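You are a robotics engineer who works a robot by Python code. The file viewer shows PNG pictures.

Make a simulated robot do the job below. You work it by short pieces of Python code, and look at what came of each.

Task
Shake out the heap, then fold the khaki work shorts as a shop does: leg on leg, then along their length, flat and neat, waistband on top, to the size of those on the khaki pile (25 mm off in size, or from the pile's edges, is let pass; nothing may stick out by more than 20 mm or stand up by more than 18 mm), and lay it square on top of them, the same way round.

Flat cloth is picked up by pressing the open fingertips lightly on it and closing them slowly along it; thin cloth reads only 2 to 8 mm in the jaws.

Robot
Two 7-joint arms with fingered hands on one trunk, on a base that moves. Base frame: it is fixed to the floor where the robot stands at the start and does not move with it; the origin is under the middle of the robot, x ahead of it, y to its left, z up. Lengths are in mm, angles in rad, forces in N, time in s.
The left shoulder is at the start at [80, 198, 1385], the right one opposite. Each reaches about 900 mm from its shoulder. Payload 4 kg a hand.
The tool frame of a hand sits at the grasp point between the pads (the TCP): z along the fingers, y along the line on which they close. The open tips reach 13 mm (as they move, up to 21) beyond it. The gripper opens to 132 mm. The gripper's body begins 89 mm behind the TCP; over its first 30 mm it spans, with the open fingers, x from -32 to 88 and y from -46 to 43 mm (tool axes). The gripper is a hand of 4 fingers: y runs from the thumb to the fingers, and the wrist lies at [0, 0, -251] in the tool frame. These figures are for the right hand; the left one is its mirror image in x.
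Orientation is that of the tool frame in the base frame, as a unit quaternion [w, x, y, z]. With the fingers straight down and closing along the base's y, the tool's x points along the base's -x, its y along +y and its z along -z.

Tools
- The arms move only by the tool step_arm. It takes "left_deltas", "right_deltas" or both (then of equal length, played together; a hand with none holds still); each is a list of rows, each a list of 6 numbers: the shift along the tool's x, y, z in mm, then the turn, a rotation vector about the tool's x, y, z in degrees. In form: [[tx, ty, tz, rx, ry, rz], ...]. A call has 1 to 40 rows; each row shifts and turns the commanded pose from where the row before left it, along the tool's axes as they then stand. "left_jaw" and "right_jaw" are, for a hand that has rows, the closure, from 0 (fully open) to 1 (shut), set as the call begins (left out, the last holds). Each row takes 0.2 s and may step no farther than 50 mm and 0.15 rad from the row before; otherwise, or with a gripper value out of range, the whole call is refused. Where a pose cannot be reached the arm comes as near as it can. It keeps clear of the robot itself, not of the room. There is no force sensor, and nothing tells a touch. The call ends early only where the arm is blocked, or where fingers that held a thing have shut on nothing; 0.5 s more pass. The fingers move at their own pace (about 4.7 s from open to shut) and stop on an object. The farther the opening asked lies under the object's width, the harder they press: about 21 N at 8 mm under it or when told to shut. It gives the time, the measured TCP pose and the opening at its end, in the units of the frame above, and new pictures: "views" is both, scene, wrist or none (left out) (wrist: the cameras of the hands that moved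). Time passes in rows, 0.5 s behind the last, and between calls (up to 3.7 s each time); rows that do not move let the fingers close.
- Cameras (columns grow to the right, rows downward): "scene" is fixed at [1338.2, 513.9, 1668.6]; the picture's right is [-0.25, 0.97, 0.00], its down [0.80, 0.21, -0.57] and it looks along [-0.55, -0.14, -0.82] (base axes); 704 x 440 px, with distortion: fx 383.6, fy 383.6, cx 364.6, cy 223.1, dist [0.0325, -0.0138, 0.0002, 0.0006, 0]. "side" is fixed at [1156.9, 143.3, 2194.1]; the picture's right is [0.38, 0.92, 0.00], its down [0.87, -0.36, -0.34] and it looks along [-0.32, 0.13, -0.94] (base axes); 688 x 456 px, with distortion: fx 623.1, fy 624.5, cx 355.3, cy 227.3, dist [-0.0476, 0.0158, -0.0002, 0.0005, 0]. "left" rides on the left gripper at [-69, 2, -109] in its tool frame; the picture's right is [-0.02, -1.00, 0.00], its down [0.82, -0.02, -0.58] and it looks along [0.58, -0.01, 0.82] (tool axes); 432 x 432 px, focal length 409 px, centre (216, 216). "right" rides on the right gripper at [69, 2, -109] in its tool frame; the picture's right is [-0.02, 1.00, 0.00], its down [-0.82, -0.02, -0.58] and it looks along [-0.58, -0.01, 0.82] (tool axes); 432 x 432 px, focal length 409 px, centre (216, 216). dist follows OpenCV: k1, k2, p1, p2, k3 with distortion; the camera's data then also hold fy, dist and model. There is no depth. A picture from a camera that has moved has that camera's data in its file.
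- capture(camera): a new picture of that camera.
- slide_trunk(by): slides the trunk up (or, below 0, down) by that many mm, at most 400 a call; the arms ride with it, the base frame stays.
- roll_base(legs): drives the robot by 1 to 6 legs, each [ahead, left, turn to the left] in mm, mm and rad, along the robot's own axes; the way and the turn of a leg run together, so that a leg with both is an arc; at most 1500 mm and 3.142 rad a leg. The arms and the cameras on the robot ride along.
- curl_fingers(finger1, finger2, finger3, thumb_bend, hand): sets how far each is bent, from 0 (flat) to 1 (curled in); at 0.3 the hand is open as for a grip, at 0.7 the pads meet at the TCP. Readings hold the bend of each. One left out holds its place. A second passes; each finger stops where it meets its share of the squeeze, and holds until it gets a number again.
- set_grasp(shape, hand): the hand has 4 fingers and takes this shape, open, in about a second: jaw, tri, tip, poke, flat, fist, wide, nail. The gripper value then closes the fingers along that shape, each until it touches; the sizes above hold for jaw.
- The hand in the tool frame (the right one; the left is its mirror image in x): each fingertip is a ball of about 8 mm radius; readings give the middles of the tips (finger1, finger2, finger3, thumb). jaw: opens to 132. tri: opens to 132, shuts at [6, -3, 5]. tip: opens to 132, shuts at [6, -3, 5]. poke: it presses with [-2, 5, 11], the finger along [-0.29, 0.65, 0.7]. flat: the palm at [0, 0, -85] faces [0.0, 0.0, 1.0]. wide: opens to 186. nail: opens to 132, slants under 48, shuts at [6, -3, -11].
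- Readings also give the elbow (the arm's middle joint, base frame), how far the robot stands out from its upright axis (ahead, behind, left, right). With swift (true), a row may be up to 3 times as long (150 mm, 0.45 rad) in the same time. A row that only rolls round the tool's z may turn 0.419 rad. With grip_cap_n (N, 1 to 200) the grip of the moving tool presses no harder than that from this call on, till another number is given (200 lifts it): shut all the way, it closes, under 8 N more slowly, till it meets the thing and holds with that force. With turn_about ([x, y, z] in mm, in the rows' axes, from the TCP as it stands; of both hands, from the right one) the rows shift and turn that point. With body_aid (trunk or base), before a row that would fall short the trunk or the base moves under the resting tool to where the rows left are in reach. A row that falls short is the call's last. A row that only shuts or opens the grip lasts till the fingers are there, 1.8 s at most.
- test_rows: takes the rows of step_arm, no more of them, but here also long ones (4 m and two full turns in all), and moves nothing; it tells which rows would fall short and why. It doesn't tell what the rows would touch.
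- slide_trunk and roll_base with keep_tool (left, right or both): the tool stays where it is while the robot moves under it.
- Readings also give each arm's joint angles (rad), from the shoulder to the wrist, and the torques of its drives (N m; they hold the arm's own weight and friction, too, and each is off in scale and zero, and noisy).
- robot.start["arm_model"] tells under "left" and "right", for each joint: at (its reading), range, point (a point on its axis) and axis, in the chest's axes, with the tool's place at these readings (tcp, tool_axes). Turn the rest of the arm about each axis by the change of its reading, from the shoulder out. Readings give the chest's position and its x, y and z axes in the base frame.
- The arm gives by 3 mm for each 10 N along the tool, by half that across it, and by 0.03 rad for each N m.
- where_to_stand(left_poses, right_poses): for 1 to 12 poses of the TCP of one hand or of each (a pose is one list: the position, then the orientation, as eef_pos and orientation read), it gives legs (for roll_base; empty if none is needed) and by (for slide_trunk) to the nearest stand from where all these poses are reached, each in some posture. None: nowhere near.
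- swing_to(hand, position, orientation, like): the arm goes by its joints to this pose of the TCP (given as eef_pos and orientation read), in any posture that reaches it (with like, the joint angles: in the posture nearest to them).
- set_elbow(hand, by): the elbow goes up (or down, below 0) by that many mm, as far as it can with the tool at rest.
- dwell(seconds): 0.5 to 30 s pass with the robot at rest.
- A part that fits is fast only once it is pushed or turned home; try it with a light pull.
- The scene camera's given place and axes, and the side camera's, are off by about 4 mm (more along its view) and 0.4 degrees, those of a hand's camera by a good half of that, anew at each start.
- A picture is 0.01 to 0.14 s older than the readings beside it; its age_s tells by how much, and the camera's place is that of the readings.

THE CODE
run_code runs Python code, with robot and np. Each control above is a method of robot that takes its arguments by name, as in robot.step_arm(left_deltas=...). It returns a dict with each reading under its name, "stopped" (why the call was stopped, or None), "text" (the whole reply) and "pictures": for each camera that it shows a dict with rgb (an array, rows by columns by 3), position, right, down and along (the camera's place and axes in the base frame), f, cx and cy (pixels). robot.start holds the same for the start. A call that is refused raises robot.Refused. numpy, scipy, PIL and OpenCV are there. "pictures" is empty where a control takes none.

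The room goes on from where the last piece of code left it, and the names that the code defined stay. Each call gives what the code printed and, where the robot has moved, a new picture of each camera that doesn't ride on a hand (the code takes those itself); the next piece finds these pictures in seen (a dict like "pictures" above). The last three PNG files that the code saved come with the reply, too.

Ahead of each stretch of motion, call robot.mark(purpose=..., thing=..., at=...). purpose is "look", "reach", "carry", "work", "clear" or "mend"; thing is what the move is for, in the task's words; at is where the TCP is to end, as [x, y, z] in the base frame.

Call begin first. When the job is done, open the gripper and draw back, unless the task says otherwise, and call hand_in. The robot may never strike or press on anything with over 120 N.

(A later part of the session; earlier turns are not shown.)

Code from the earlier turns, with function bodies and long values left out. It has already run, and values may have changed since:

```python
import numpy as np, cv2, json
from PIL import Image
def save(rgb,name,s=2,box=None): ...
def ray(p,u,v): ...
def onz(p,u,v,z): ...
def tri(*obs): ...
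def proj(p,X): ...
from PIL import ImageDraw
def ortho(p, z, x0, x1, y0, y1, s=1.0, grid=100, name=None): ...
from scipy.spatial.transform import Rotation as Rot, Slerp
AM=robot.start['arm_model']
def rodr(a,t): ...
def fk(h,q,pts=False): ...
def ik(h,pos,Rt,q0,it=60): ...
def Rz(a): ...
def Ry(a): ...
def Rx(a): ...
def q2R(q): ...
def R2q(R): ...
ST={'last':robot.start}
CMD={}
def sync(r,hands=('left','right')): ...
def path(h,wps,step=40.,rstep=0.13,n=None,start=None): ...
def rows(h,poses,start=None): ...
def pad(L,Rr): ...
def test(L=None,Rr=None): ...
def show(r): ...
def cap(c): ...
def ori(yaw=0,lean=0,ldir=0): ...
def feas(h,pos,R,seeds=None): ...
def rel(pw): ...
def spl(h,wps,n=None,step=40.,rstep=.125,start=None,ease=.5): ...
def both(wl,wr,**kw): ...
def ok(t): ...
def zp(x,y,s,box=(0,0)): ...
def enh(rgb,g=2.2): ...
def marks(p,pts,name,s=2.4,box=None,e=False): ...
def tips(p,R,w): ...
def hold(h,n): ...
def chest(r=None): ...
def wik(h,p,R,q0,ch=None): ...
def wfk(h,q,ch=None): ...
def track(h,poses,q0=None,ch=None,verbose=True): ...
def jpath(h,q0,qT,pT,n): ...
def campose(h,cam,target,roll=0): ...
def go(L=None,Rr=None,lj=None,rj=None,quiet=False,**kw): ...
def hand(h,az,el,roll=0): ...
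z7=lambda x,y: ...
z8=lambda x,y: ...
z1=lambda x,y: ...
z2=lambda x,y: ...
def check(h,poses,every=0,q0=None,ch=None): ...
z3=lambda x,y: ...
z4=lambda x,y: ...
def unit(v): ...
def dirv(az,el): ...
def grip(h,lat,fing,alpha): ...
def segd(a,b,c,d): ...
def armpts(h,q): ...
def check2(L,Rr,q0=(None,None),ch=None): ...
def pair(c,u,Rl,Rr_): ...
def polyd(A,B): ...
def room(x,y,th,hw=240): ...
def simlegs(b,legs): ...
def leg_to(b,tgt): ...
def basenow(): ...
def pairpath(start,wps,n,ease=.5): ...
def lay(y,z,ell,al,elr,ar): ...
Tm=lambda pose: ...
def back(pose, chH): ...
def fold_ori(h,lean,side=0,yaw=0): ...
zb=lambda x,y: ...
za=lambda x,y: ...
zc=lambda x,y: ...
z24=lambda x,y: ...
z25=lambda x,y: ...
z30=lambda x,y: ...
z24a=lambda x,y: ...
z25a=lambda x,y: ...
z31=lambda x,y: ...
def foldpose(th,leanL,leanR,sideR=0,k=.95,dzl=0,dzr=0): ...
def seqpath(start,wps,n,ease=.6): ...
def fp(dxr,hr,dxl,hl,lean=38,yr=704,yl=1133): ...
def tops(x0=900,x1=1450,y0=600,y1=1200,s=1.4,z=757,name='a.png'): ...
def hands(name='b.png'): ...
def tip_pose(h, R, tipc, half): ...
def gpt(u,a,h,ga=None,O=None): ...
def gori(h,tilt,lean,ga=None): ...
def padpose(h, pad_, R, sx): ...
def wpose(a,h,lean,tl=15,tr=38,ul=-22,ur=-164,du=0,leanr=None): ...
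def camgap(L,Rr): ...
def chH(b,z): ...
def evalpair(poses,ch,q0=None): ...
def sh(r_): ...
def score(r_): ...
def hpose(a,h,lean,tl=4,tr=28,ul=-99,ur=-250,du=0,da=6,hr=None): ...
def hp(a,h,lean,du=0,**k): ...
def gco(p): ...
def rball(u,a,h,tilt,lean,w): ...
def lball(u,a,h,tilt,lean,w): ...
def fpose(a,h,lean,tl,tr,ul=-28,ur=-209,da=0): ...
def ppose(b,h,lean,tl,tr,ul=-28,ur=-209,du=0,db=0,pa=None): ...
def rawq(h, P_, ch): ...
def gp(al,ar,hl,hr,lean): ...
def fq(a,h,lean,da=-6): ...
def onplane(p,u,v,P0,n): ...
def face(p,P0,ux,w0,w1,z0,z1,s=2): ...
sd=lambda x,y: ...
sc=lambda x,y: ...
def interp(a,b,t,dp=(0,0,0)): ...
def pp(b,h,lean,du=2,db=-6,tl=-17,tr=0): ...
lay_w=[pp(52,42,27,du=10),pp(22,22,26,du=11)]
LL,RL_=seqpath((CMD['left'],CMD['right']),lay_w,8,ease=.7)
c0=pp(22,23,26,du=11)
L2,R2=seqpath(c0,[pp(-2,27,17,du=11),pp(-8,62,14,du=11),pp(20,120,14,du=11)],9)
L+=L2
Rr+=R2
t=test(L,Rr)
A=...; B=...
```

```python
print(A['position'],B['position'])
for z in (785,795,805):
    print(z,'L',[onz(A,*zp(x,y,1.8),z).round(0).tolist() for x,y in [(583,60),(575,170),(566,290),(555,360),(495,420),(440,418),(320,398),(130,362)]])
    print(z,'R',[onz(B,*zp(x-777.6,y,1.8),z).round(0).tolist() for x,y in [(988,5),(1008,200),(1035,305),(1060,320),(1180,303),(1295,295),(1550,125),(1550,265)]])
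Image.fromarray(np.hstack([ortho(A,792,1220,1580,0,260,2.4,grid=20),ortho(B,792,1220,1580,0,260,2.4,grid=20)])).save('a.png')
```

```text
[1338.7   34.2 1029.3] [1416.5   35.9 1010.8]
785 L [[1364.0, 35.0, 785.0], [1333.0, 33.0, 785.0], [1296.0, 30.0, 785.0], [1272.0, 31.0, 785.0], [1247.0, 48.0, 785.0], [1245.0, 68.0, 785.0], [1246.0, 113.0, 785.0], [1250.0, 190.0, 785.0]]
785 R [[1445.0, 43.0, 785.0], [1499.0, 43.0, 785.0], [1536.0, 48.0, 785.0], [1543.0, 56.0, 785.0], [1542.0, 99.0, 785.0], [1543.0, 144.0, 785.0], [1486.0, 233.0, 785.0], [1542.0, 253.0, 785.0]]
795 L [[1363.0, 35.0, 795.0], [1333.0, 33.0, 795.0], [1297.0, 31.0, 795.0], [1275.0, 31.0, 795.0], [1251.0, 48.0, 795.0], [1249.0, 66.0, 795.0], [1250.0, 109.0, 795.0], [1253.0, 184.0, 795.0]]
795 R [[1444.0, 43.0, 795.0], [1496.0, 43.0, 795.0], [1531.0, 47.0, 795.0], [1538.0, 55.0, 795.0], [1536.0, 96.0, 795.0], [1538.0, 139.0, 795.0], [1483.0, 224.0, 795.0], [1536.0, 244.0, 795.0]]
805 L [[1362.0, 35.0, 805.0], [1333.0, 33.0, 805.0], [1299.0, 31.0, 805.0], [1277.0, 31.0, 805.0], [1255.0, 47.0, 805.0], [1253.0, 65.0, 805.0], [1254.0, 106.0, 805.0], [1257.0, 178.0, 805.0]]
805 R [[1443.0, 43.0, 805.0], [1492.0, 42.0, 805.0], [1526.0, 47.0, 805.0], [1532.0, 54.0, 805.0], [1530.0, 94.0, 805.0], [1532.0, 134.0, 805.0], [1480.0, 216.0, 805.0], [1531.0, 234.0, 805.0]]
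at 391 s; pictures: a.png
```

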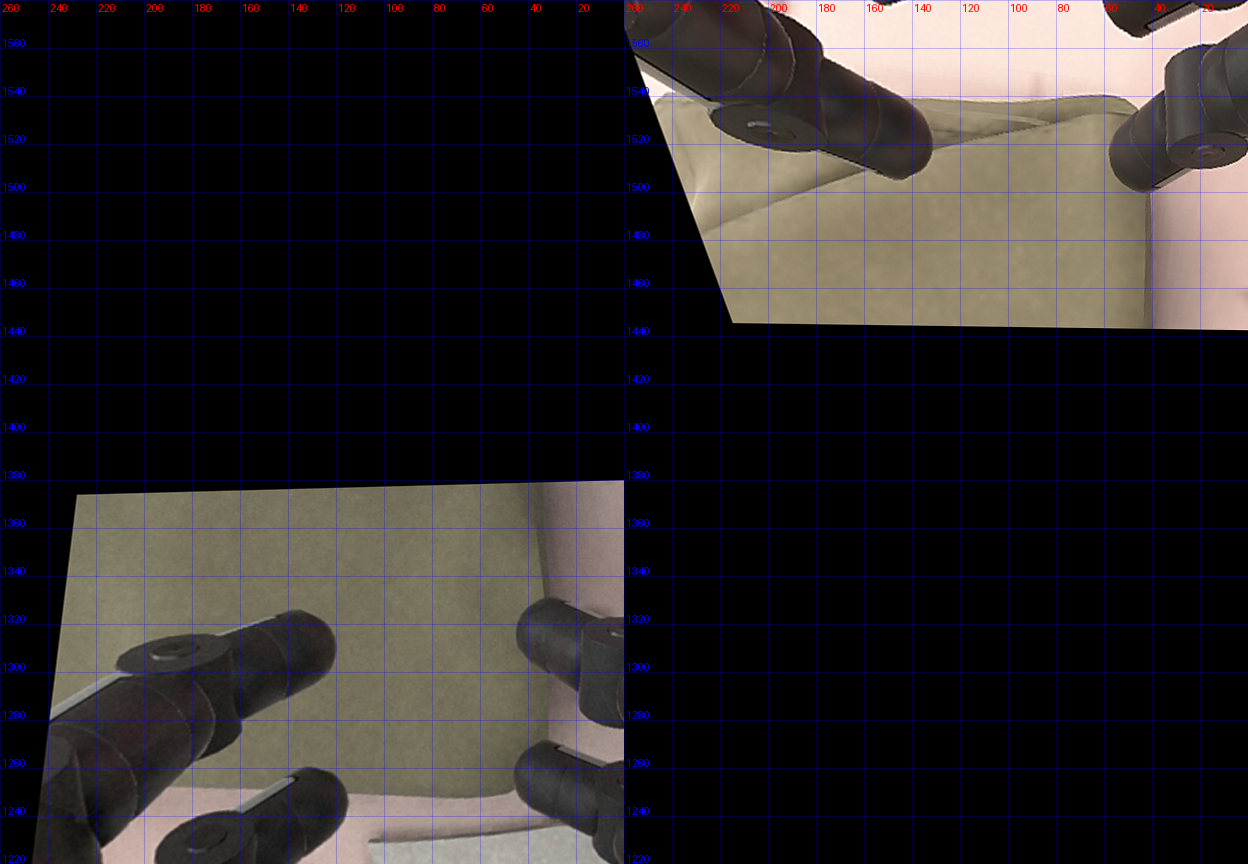

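```python
def handpts(h,p,R,w=37):
    s=1 if h=='right' else -1
    P_=[([s*69,2,-109],20),([-s*55,0,-135],22)]+[([x,y,z],10) for x in(-18,18) for y,z in[(w/2+8,5),(-w/2-8,5),(55,-55),(-55,-55)]]+[([0,y,z],36) for y in(-12,12) for z in(-110,-140)]+[([0,0,z],48) for z in(-175,-210,-251)]
    return np.array([p+R@np.array(a,float) for a,r in P_]),np.array([r for a,r in P_])
def search(h,cams,tgt,rolls):
    q0=np.array(ST['last'][h+'_joint angles']);res=[]
    for c in cams:
        for ro in rolls:
            p,R=campose(h,c,tgt,ro);P_,rr=handpts(h,p,R)
            if (P_[:,2]-rr).min()<785: continue
            q,e=wik(h,p,R,q0)
            if e>1.5: continue
            ps=fk(h,q,True)[2];wd=np.linalg.norm(ps[5]-ps[1]);rg=np.array(AM[h]['range'])
            if ps[3][0]<115 or ps[2][0]<0 or not 300<wd<625 or np.minimum(q-rg[:,0],rg[:,1]-q).min()<.03: continue
            ang=np.degrees(np.linalg.norm(Rot.from_matrix(CMD[h][1].T@R).as_rotvec()))
            res.append((round(ang+np.linalg.norm(p-CMD[h][0])/5),np.round(c).tolist(),ro,round(ang),p.round().tolist(),q.round(2).tolist(),int(wd)))
    res.sort(key=lambda x:x[0]);return res
tg=np.array([1290,80,797.])
cams=[tg+Rz(az)@np.array([rad,0,0])+[0,0,dz] for az in range(150,345,15) for rad in (230,300) for dz in (35,70)]
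for h in('left','right'):
    print(h);[print('  ',x) for x in search(h,cams,tg,range(0,360,30))[:6]]
tg=np.array([1410,190,790.])
cams=[tg+np.array([dx,dy,dz]) for dx in(-120,-40,40) for dy in(-120,-40) for dz in(300,380)]
for h in('left','right'):
    print(h,'top');[print('  ',x) for x in search(h,cams,tg,range(0,360,20))[:4]]
```

```text
left
   (90, [1290.0, -150.0, 867.0], 120, 65, [1295.0, -28.0, 825.0], [-1.33, 0.12, 0.71, 0.47, -0.69, -1.39, 1.78], 583)
   (104, [1290.0, -150.0, 867.0], 150, 79, [1292.0, -29.0, 823.0], [-1.27, 0.28, 0.73, 0.38, -0.33, -1.57, 1.23], 590)
   (116, [1230.0, -142.0, 867.0], 150, 90, [1263.0, -25.0, 823.0], [-1.25, -0.13, 0.97, 0.65, -0.34, -1.41, 0.89], 531)
   (116, [1290.0, -220.0, 867.0], 150, 81, [1292.0, -96.0, 831.0], [-1.42, 0.48, 0.58, 0.24, -0.35, -1.66, 1.43], 613)
   (137, [1230.0, -142.0, 867.0], 180, 111, [1260.0, -24.0, 823.0], [-1.24, 0.22, 0.81, 0.4, -0.14, -1.73, 0.59], 578)
   (150, [1175.0, -119.0, 867.0], 180, 123, [1234.0, -13.0, 823.0], [-1.22, -0.15, 1.02, 0.65, -0.17, -1.59, 0.24], 521)
right
   (108, [1068.0, 140.0, 867.0], 180, 45, [1185.0, 106.0, 823.0], [-0.64, -0.1, 0.73, 1.01, 0.21, -2.32, 1.1], 512)
   (116, [1091.0, 195.0, 867.0], 180, 54, [1195.0, 133.0, 823.0], [-0.58, 0.16, 0.67, 0.71, 0.32, -2.38, 1.36], 563)
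   (116, [1068.0, 140.0, 867.0], 210, 53, [1185.0, 110.0, 823.0], [-0.72, -0.27, 0.64, 1.29, -0.11, -2.0, 1.36], 475)
   (117, [1068.0, 140.0, 867.0], 150, 55, [1184.0, 103.0, 825.0], [-0.6, 0.2, 0.67, 0.59, 0.46, -2.59, 0.95], 577)
   (117, [1350.0, -142.0, 867.0], 240, 75, [1313.0, -26.0, 825.0], [0.76, -0.01, 0.62, 0.82, 2.01, -2.69, -1.18], 556)
   (119, [1060.0, 80.0, 867.0], 150, 56, [1182.0, 75.0, 825.0], [-0.67, -0.09, 0.73, 0.94, 0.32, -2.54, 0.67], 524)
left top
   (48, [1450.0, 70.0, 1090.0], 100, 16, [1441.0, 117.0, 970.0], [-0.88, 0.74, 0.58, 0.3, -0.03, -1.27, 1.9], 610)
   (51, [1450.0, 70.0, 1090.0], 120, 20, [1440.0, 115.0, 969.0], [-0.81, 0.82, 0.54, 0.27, 0.25, -1.31, 1.45], 615)
   (53, [1370.0, 70.0, 1090.0], 80, 29, [1392.0, 115.0, 971.0], [-0.77, 0.17, 0.99, 0.63, 0.28, -1.19, 1.38], 530)
   (54, [1370.0, 70.0, 1090.0], 60, 29, [1393.0, 117.0, 972.0], [-0.86, 0.14, 0.96, 0.66, -0.05, -1.12, 1.88], 530)
right top
   (51, [1290.0, 70.0, 1090.0], 220, 16, [1329.0, 113.0, 975.0], [0.24, -0.06, 1.17, 0.91, 1.47, -2.59, 0.25], 460)
   (54, [1290.0, 150.0, 1090.0], 200, 15, [1331.0, 164.0, 969.0], [0.12, 0.25, 1.02, 0.65, 1.31, -2.54, 0.44], 522)
   (56, [1370.0, 70.0, 1090.0], 240, 29, [1380.0, 115.0, 969.0], [0.35, 0.36, 0.95, 0.48, 1.63, -2.67, 0.07], 552)
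   (58, [1370.0, 70.0, 1090.0], 260, 31, [1379.0, 117.0, 970.0], [0.42, 0.22, 1.0, 0.59, 1.66, -2.5, 0.24], 533)
at 391 s; pictures: none, as the robot has not moved
```

```python
PL=campose('left',[1295,-165,868],[1310,80,797],120)
PR=campose('right',[1350,110,1130],[1415,195,790],220)
for h,P_,w in(('left',PL,66),('right',PR,132)):
    q,rr=handpts(h,*P_,w);i=np.argmin(q[:,2]-rr);print(h,P_[0].round(),(q[i]).round(),(q[i,2]-rr[i]).round())
L,Rr=both([(np.array([1298,0,880.]),Slerp([0,1],Rot.from_matrix([CMD['left'][1],PL[1]]))(.5).as_matrix()),PL],[PR])
print(len(L));check2(L,Rr);print(camgap(L,Rr).round());t=test(L,Rr)
if ok(t):
    robot.mark(purpose='look',thing='khaki work shorts on the khaki pile',at=PL[0].round().tolist())
    r=go(L,Rr,lj=.5,rj=.1)
    A=cap('left');B=cap('right');S_=cap('scene')
    save(np.array(Image.fromarray(enh(A['rgb'],1.2)).rotate(-120,Image.BICUBIC,expand=True)),'a.png',2.4)
    ortho(B,792,1210,1590,0,350,3,grid=20,name='b.png');save(enh(B['rgb'],1.5),'c.png',2.4)
```

```text
left [1307.  -43.  827.] [1301.  -61.  787.] 777.0
right [1368.  138. 1005.] [1399.   73.  980.] 970.0
11
left n 11 maxerr 0.0 elbow x min 117 j3 x min 80 wrist dist 526..587 j5 -0.73..0.23 j6 -1.66..-1.35 j7 1.75..1.94 end [-1.35  0.15  0.7   0.45 -0.73 -1.35  1.75]
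right n 11 maxerr 0.4 elbow x min 260 j3 x min 115 wrist dist 525..558 j5 1.02..1.56 j6 -2.73..-2.24 j7 -0.17..0.23 end [ 0.25  0.48  1.04  0.28  1.56 -2.73  0.23]
arm gap [120, 76, 59, 117, 159, 186] hand dist 169..260
[ 40.  50.  71.  97. 106. 115. 130. 149. 164. 179. 195.]
left hand would fall short: row 3, 4, 5 (row 3: the arm would meet the other arm; short by 8.0 mm and 0.07 rad; another posture of the arm reaches the last pose; with body_aid the robot looks for a place from which the rows are in reach)
right hand would fall short: row 4 (row 4: the arm would meet the other arm; short by 10.0 mm and 0.035 rad; another posture of the arm reaches the last pose; with body_aid the robot looks for a place from which the rows are in reach)
left fingertips at the last pose, as now bent (base frame): [[1335.0, -47.0, 841.0], [1311.0, -22.0, 849.0], [1284.0, -32.0, 806.0], [1309.0, -59.0, 797.0]]
right fingertips at the last pose, as now bent (base frame): [[1343.0, 157.0, 1012.0], [1375.0, 168.0, 1000.0], [1388.0, 118.0, 990.0], [1356.0, 107.0, 1002.0]]
at 391 s; pictures: scene, side
```

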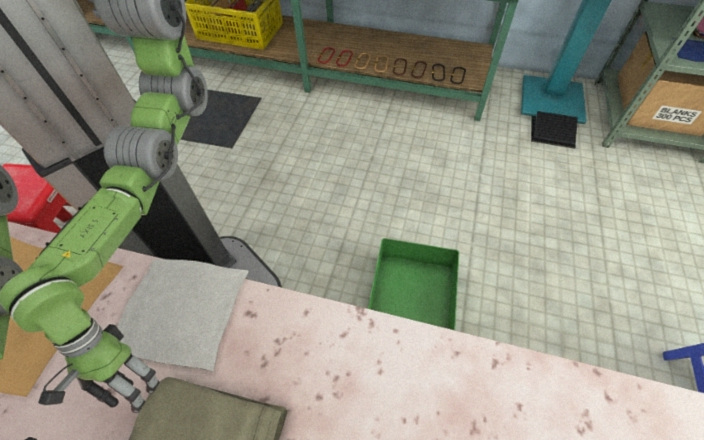

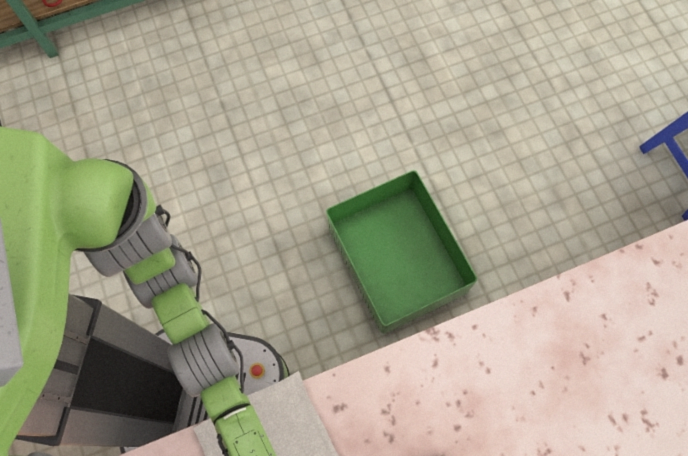

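```python
PR=campose('right',[1385,125,1125],[1425,195,790],215)
Rr=spl('right',[PR]);L=hold('left',len(Rr))
QL,QR=check2(L,Rr);print(camgap(L,Rr).round());t=test(Rr=Rr)
L2=spl('left',[(np.array([1280,-5,872.]),Slerp([0,1],Rot.from_matrix([CMD['left'][1],PL[1]]))(.5).as_matrix()),PL])
check2(L2,[Rr[-1]]*len(L2),q0=(None,QR[-1]));
if ok(t):
    robot.mark(purpose='look',thing='khaki work shorts on the khaki pile',at=PR[0].round().tolist())
    r=go(Rr=Rr,rj=.1)
    B=cap('right');S_=cap('scene')
    ortho(B,792,1210,1590,0,350,3,grid=20,name='b.png');save(enh(B['rgb'],1.5),'c.png',2.4)
```

```text
left n 6 maxerr 0.0 elbow x min 200 j3 x min 93 wrist dist 530..530 j5 0.29..0.29 j6 -1.67..-1.67 j7 1.96..1.96 end [-0.89  0.13  1.11  0.47  0.29 -1.67  1.96]
right n 6 maxerr 0.1 elbow x min 270 j3 x min 121 wrist dist 533..615 j5 1.06..1.43 j6 -2.70..-2.29 j7 -0.17..-0.03 end [ 0.23  0.89  0.58  0.19  1.43 -2.7  -0.04]
arm gap [131, 109, 109] hand dist 145..170
[34. 34. 45. 63. 70. 70.]
every row is in reach
right fingertips at the last pose, as now bent (base frame): [[1366.0, 161.0, 1004.0], [1395.0, 178.0, 991.0], [1418.0, 131.0, 984.0], [1389.0, 114.0, 997.0]]
left n 11 maxerr 0.0 elbow x min 117 j3 x min 75 wrist dist 516..587 j5 -0.73..0.23 j6 -1.67..-1.35 j7 1.75..1.94 end [-1.35  0.15  0.71  0.44 -0.73 -1.35  1.75]
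right n 11 maxerr 0.1 elbow x min 372 j3 x min 206 wrist dist 615..615 j5 1.43..1.43 j6 -2.70..-2.70 j7 -0.04..-0.04 end [ 0.23  0.89  0.58  0.19  1.43 -2.7  -0.04]
arm gap [117, 122, 145, 179, 213, 236] hand dist 165..270
t 393.1 stopped None base [858.7, -232.0, 1.019] chest [863.1, -231.2, 1323.6]
  left [1303.0, 61.6, 907.7] err [-1.  -0.2 -1. ] 0.2 w 37.0 q [-0.9, 0.13, 1.08, 0.51, 0.3, -1.68, 1.97] elb [924.0, -39.0, 1132.0]
  right [1394.6, 145.9, 998.7] err [-0.3 -0.8  0.5] 0.1 w 118.8 q [0.23, 0.88, 0.62, 0.14, 1.38, -2.65, -0.09] elb [1281.0, -57.0, 1242.0]
at 393 s; pictures: scene, side, b.png, c.png
```

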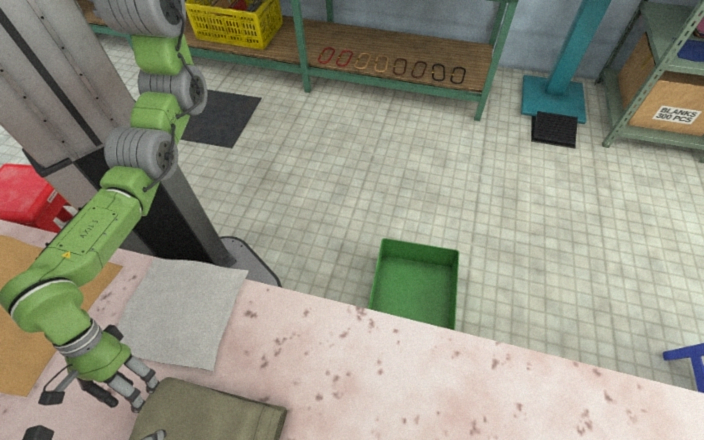

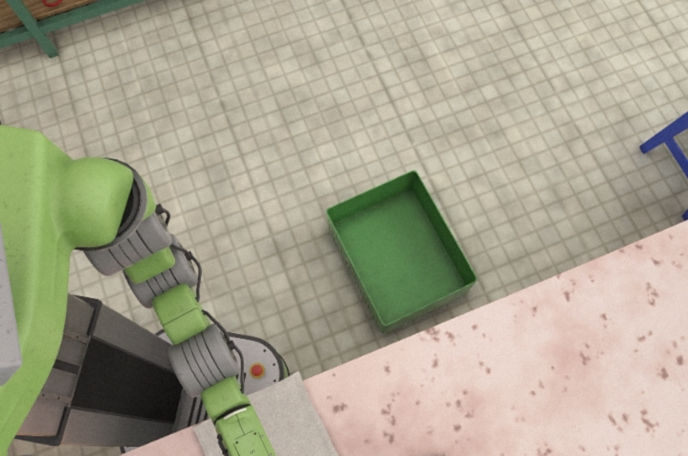

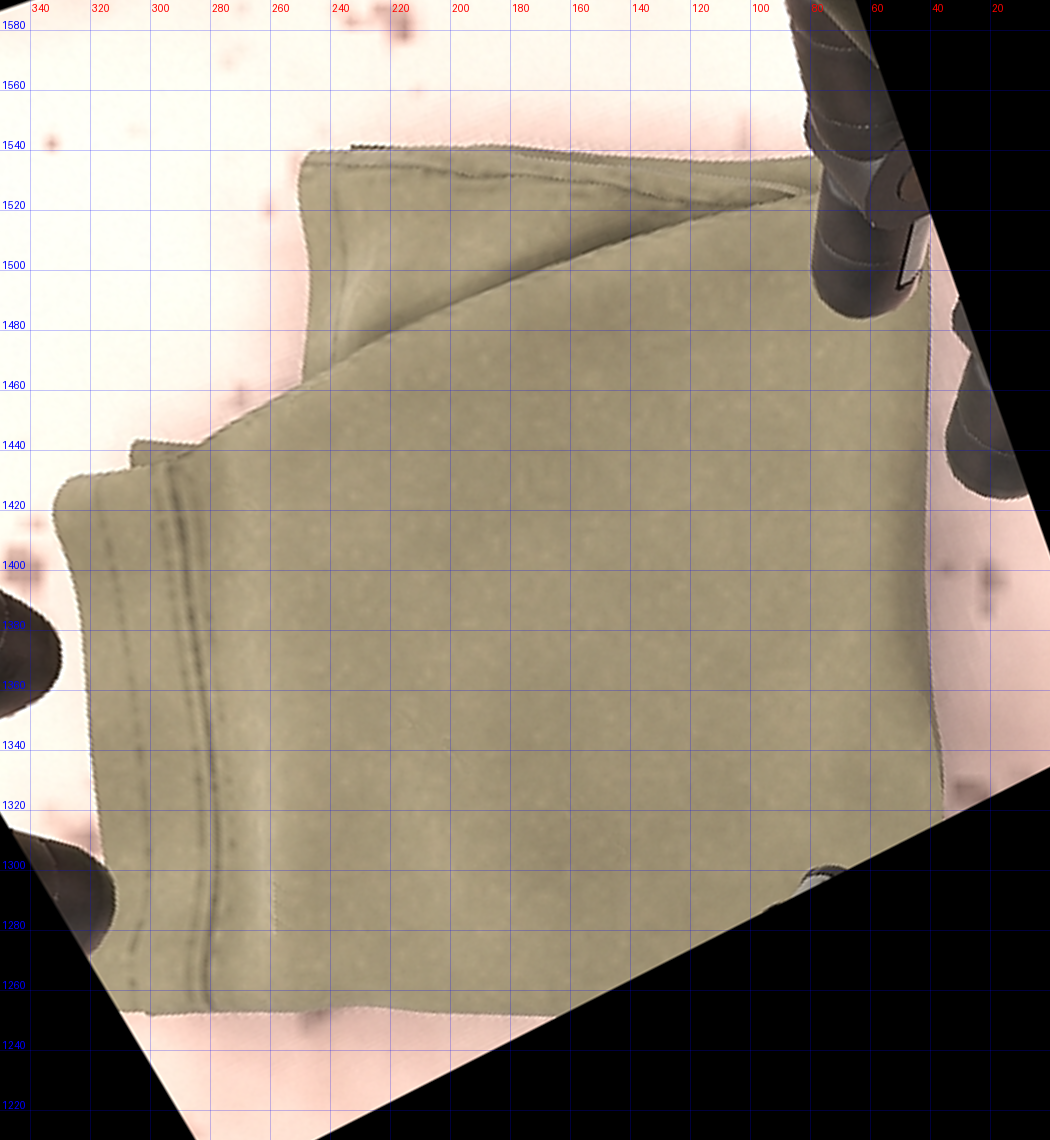

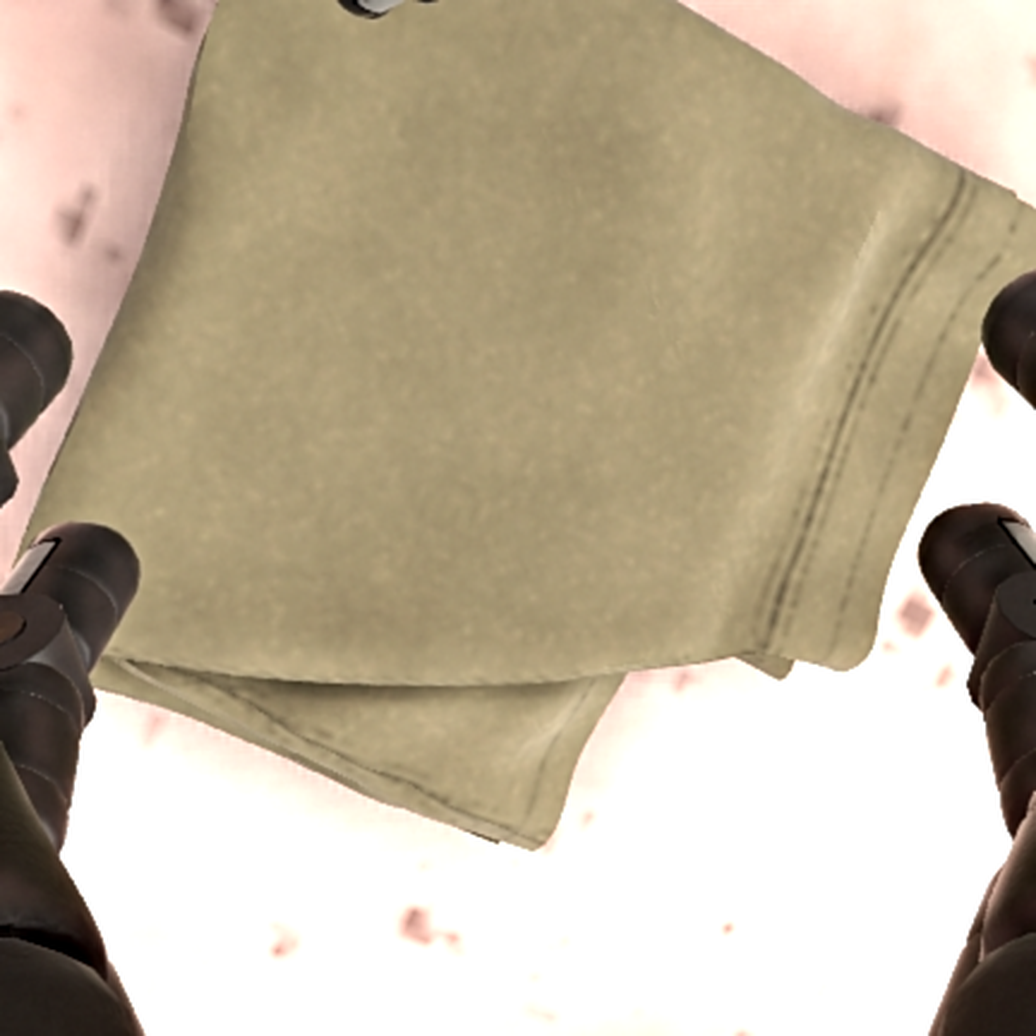

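```python
import inspect
S=cap('scene');D=cap('side');Lc=cap('left');B=cap('right')
im=Image.new('RGB',(1728,864))
im.paste(Image.fromarray(Lc['rgb']).resize((864,864),Image.LANCZOS),(0,0));im.paste(Image.fromarray(B['rgb']).resize((864,864),Image.LANCZOS),(864,0));im.save('h.png')
save(S['rgb'],'s.png',2);save(D['rgb'],'d.png',2)
print(Lc['position'],Lc['along'],B['position'],B['along'])
```

```text
[1339.2   33.7 1028.9] [-0.3236  0.2008 -0.9246] [1385.2  123.5 1125.9] [ 0.1205  0.1901 -0.9743]
at 393 s; pictures: h.png, s.png, d.png
```

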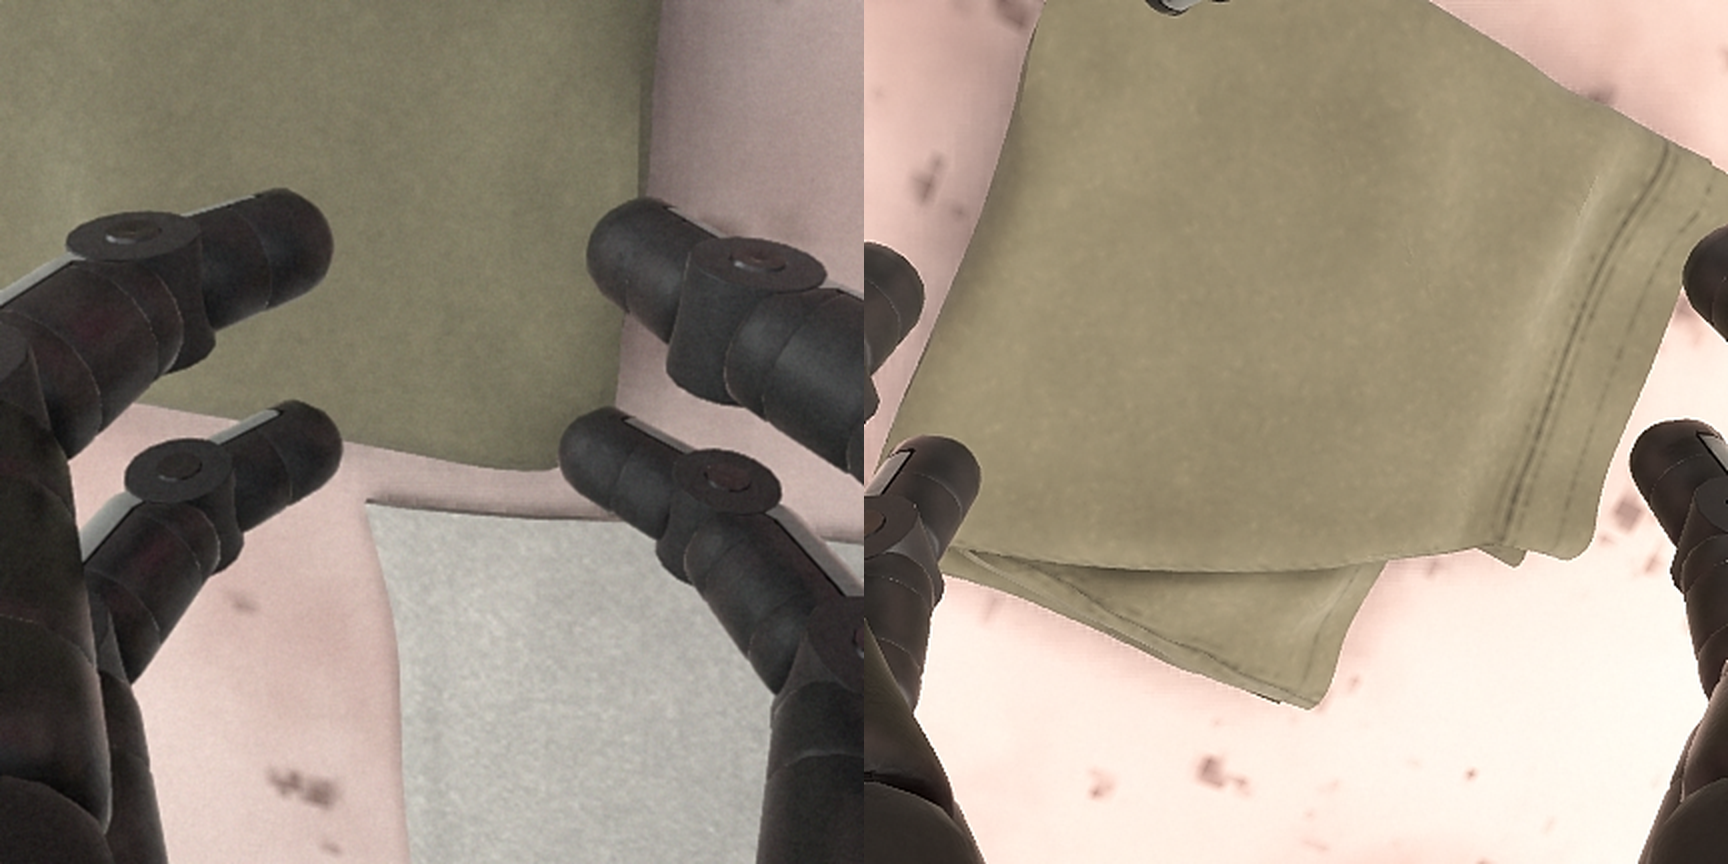

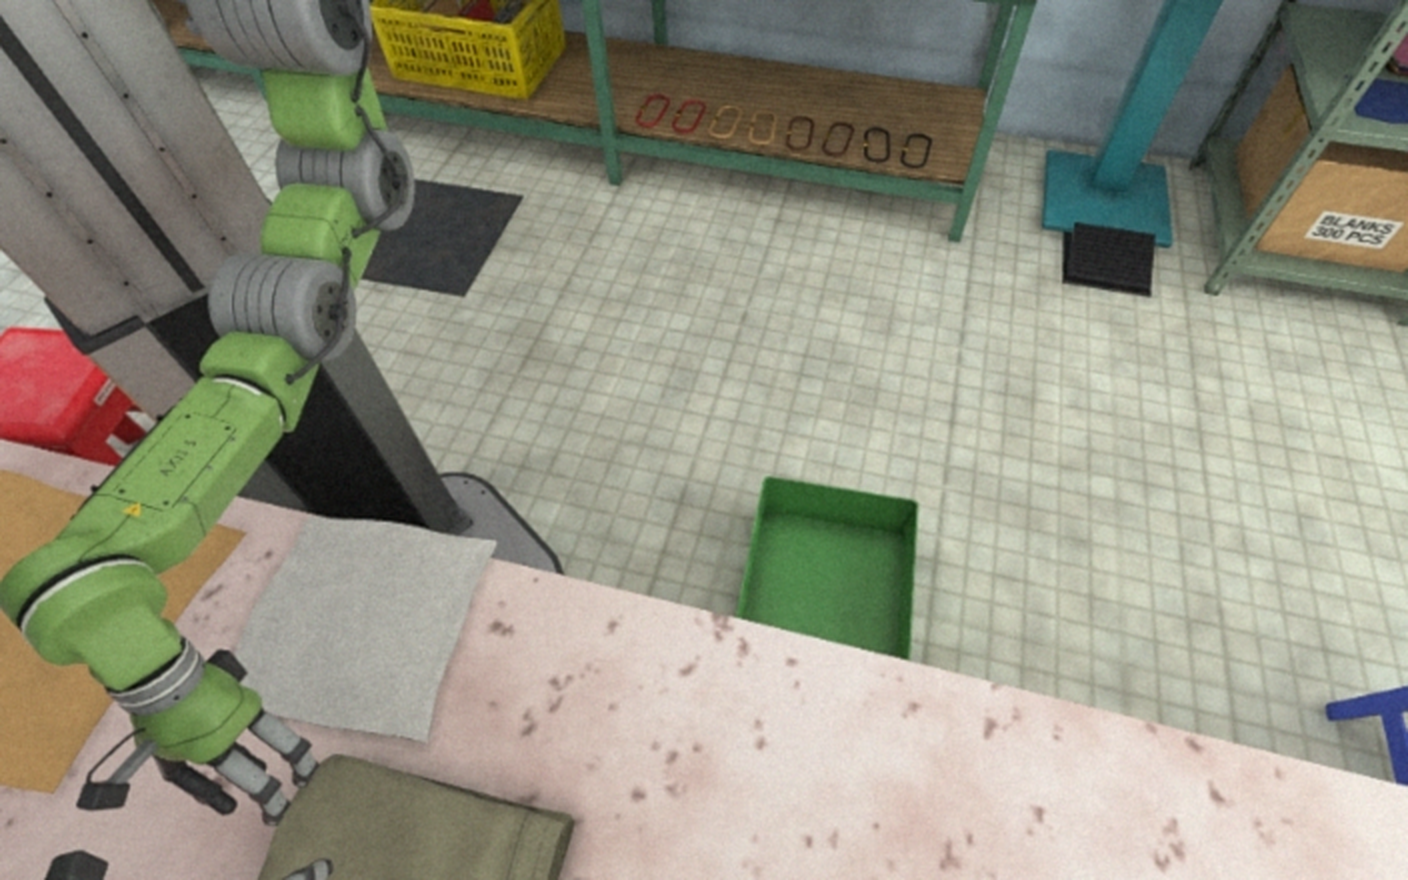

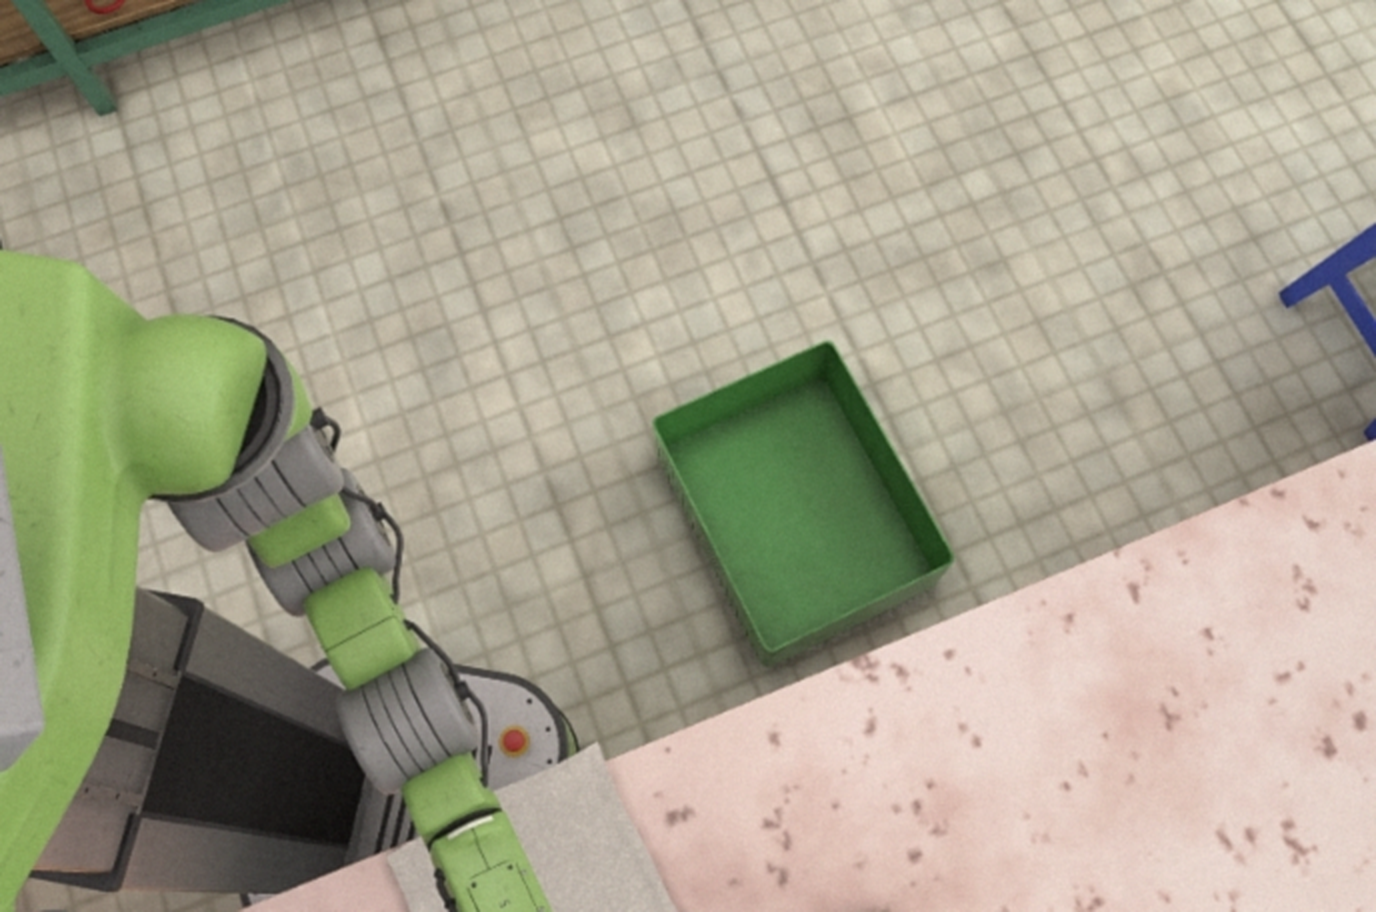

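```python
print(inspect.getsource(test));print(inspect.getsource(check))
for p,R in L2: print(p.round(),R[:,2].round(2))
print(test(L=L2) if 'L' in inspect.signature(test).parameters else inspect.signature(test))
check2(L2,[CMD['right']]*len(L2));
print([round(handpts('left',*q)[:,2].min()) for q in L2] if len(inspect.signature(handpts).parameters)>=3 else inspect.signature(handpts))
```

```text
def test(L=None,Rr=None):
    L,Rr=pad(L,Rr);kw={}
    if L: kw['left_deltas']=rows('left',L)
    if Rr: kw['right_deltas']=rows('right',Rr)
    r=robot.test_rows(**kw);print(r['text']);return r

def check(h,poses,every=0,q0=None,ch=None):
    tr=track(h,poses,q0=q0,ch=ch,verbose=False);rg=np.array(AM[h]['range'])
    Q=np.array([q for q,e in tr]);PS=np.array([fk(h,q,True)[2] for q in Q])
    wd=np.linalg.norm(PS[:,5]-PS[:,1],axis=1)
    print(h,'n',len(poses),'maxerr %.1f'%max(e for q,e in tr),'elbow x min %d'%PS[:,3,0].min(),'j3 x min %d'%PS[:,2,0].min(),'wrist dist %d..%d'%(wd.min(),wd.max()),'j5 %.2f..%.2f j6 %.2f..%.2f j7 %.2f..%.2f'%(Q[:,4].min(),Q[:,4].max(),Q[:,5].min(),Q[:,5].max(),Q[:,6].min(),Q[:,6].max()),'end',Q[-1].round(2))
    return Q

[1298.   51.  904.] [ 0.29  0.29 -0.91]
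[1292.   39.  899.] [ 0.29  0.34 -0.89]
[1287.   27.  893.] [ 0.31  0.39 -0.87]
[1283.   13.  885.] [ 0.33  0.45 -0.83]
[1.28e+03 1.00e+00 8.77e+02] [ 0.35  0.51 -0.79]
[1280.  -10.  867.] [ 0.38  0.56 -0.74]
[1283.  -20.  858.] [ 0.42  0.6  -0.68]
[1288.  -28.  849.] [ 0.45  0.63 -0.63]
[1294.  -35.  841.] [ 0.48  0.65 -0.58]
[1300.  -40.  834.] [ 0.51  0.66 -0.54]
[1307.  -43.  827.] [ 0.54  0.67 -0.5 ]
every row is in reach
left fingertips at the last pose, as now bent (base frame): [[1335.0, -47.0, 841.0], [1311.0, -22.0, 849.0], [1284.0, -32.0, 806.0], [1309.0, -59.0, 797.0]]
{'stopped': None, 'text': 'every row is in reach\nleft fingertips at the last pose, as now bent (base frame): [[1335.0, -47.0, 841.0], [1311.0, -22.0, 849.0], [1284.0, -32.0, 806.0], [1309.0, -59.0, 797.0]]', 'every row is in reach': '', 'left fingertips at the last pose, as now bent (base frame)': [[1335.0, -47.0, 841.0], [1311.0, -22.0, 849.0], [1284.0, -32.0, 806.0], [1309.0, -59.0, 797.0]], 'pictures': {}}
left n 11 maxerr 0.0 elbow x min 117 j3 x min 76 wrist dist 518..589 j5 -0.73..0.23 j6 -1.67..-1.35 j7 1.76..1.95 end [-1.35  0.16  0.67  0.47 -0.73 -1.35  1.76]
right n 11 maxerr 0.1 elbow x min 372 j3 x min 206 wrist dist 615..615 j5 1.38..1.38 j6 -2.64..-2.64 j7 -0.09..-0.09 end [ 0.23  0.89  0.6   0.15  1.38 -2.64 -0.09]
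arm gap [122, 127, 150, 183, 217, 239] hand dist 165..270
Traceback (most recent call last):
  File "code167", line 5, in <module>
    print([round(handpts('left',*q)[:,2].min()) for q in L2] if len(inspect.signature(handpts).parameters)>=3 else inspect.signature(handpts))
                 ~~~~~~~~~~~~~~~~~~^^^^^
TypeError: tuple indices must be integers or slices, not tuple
at 393 s; pictures: scene, side
```

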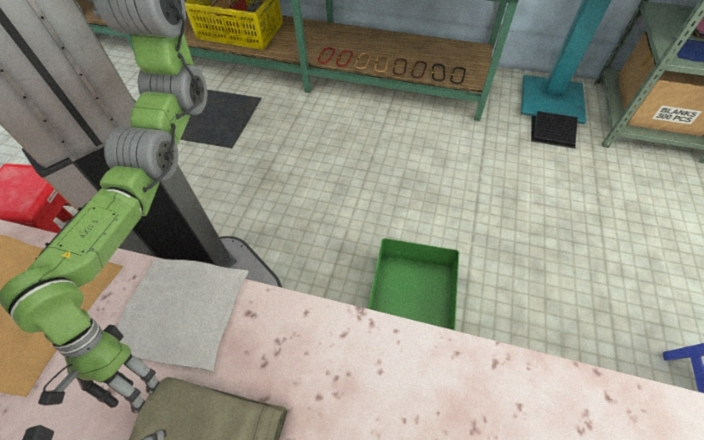

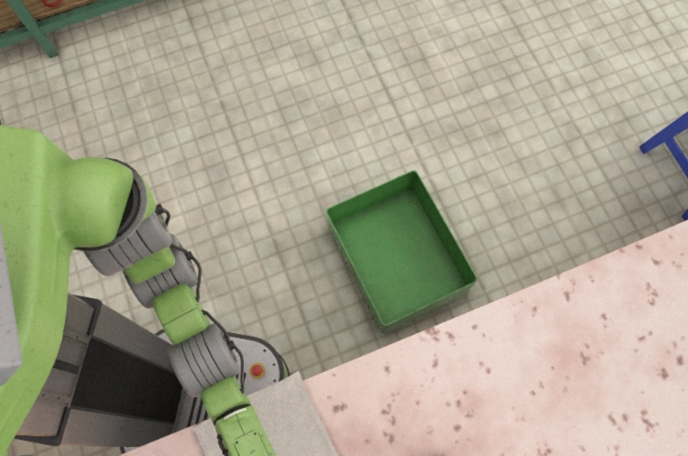

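```python
robot.mark(purpose='look',thing='folded khaki work shorts on the khaki pile',at=[1307,-43,827])
r=go(L=L2,lj=.5)
Ls=cap('left');B2=cap('right')
def rotpic(rgb,ang,s=3,g=None):
    a=enh(rgb,g) if g else rgb
    im=Image.fromarray(a).resize((a.shape[1]*s,a.shape[0]*s),Image.LANCZOS)
    return im.rotate(ang,Image.BICUBIC)
rotpic(Ls['rgb'],-120).save('a.png');print(Ls['position'],Ls['along'],Ls['right'],Ls['down'])
```

```text
t 396.3 stopped None base [858.7, -232.0, 1.019] chest [863.1, -232.4, 1323.6]
  left [1307.2, -42.5, 825.1] err [ 0.   0.7 -2.3] 0.2 w 65.4 q [-1.35, 0.18, 0.65, 0.46, -0.74, -1.35, 1.77] elb [901.0, -120.0, 1072.0]
  right [1394.9, 146.1, 998.3] err [-0.  -0.6  0.1] 0.1 w 118.8 q [0.23, 0.89, 0.6, 0.15, 1.38, -2.64, -0.1] elb [1282.0, -56.0, 1241.0]
[1296.1 -165.7  865.1] [ 0.0489  0.9568 -0.2869] [-0.4958 -0.2261 -0.8385] [-0.8671  0.1832  0.4633]
at 396 s; pictures: scene, side, a.png
```

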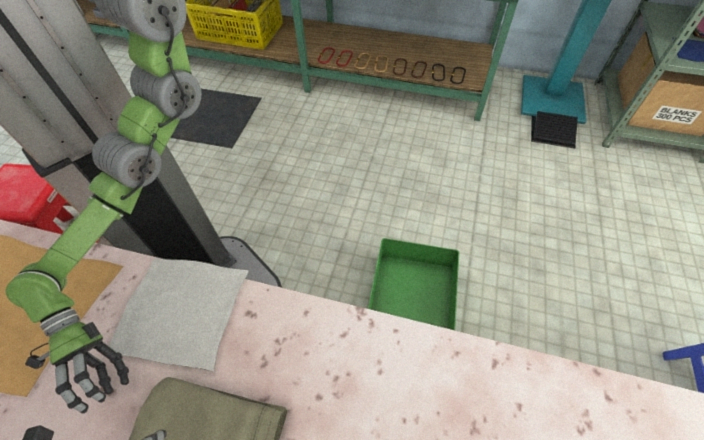

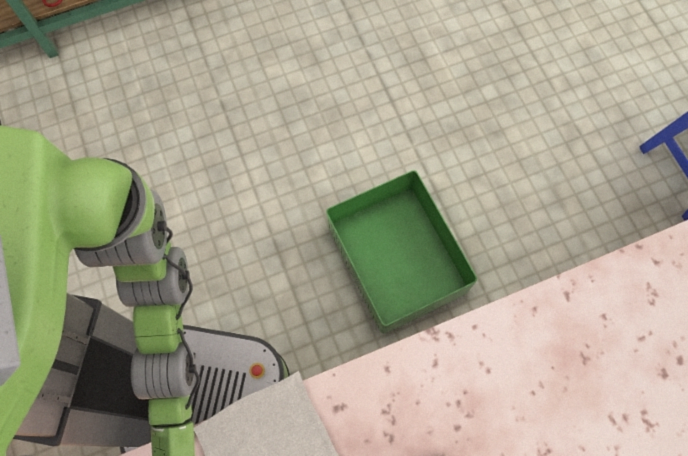

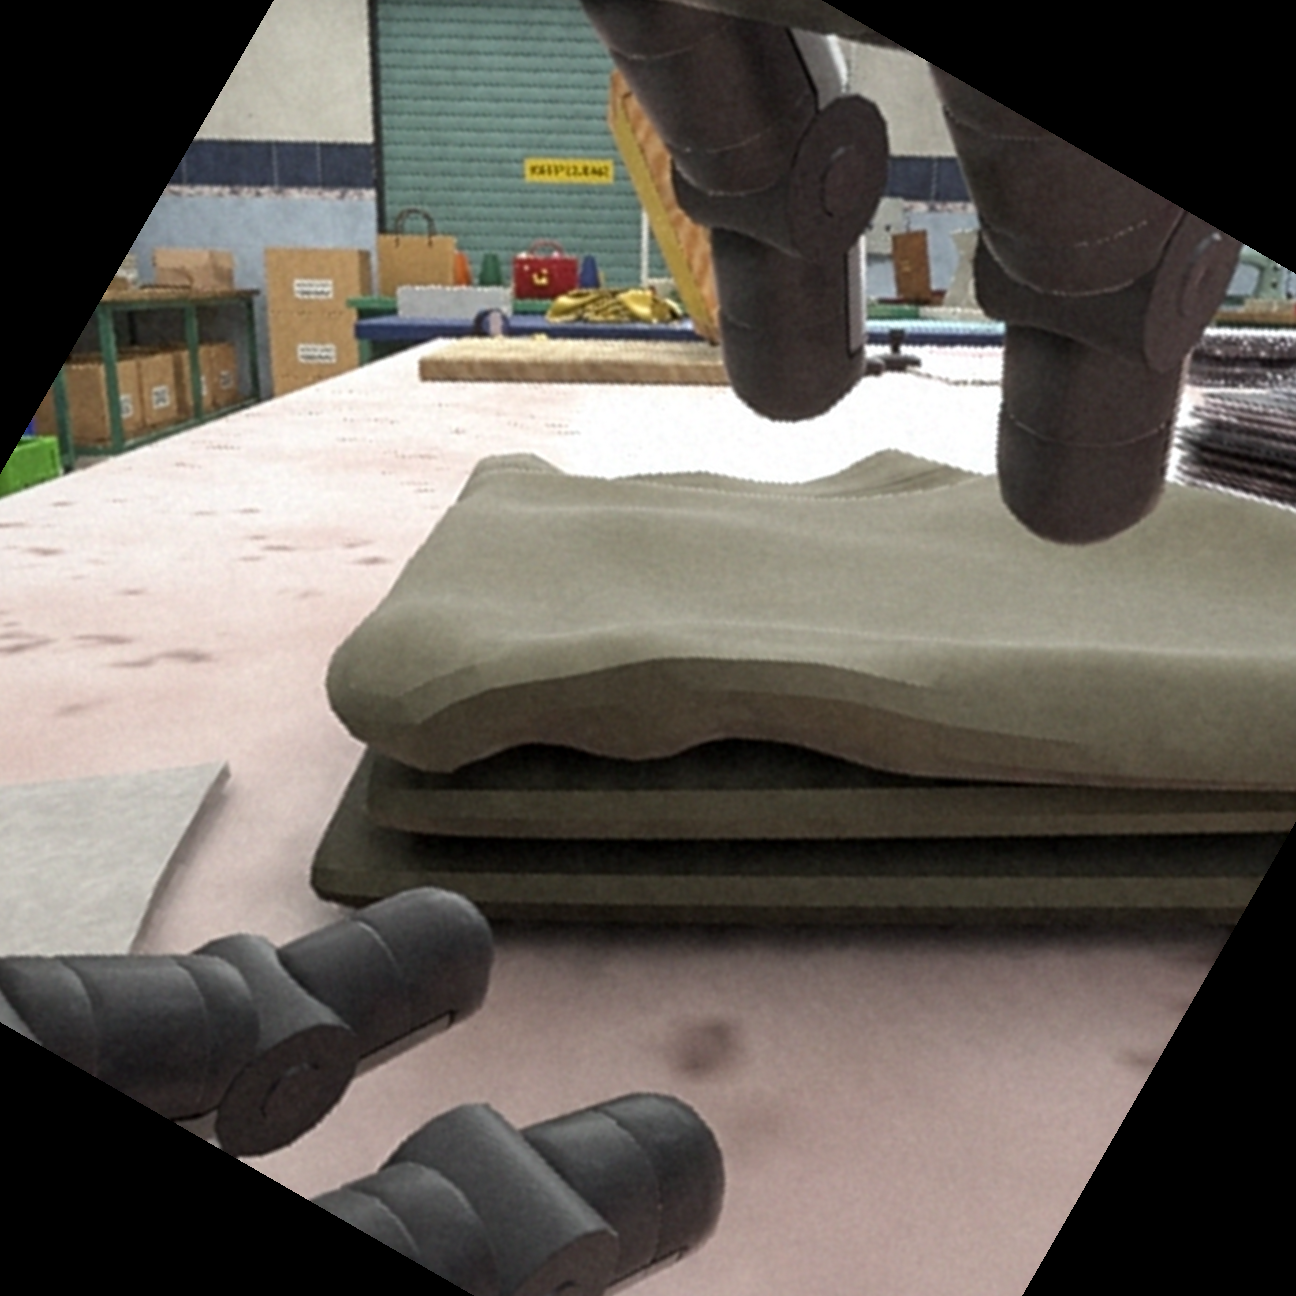

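```python
def vplane(p,y,x0,x1,z0,z1,s=4,g=None):
    W=int((x1-x0)*s);H=int((z1-z0)*s)
    X,Z=np.meshgrid(x0+(np.arange(W)+.5)/s,z1-(np.arange(H)+.5)/s)
    uv,dep=proj(p,np.stack([X.ravel(),np.full(X.size,y),Z.ravel()],-1))
    m=np.clip(uv,-2000,3000).reshape(H,W,2).astype(np.float32)
    im=cv2.remap(enh(p['rgb'],g) if g else p['rgb'],m[...,0],m[...,1],cv2.INTER_CUBIC)
    I=Image.fromarray(im);d=ImageDraw.Draw(I,'RGBA')
    for z in range(int(z0),int(z1),10):
        r=(z1-z)*s;d.line([(0,r),(W,r)],fill=(0,0,255,70));d.text((2,r-11),str(z),fill=(255,0,0,255))
    for x in range(int(x0),int(x1),20):
        c=(x-x0)*s;d.line([(c,0),(c,H)],fill=(0,0,255,50));d.text((c+2,2),str(x),fill=(255,0,0,255))
    d.text((W-80,H-14),'y=%d'%y,fill=(255,255,0,255))
    return I
a=vplane(Ls,42,1220,1460,740,860,6,1.6);b=vplane(Ls,312,1200,1560,740,850,4)
im=Image.new('RGB',(1440,a.height+b.height));im.paste(a,(0,0));im.paste(b,(0,a.height));im.save('a.png')
save(enh(B2['rgb'],3),'b.png',3)
save(enh(seen['scene']['rgb'],2),'c.png',6,(110,350,310,440))
```

```text
at 396 s; pictures: a.png, b.png, c.png
```

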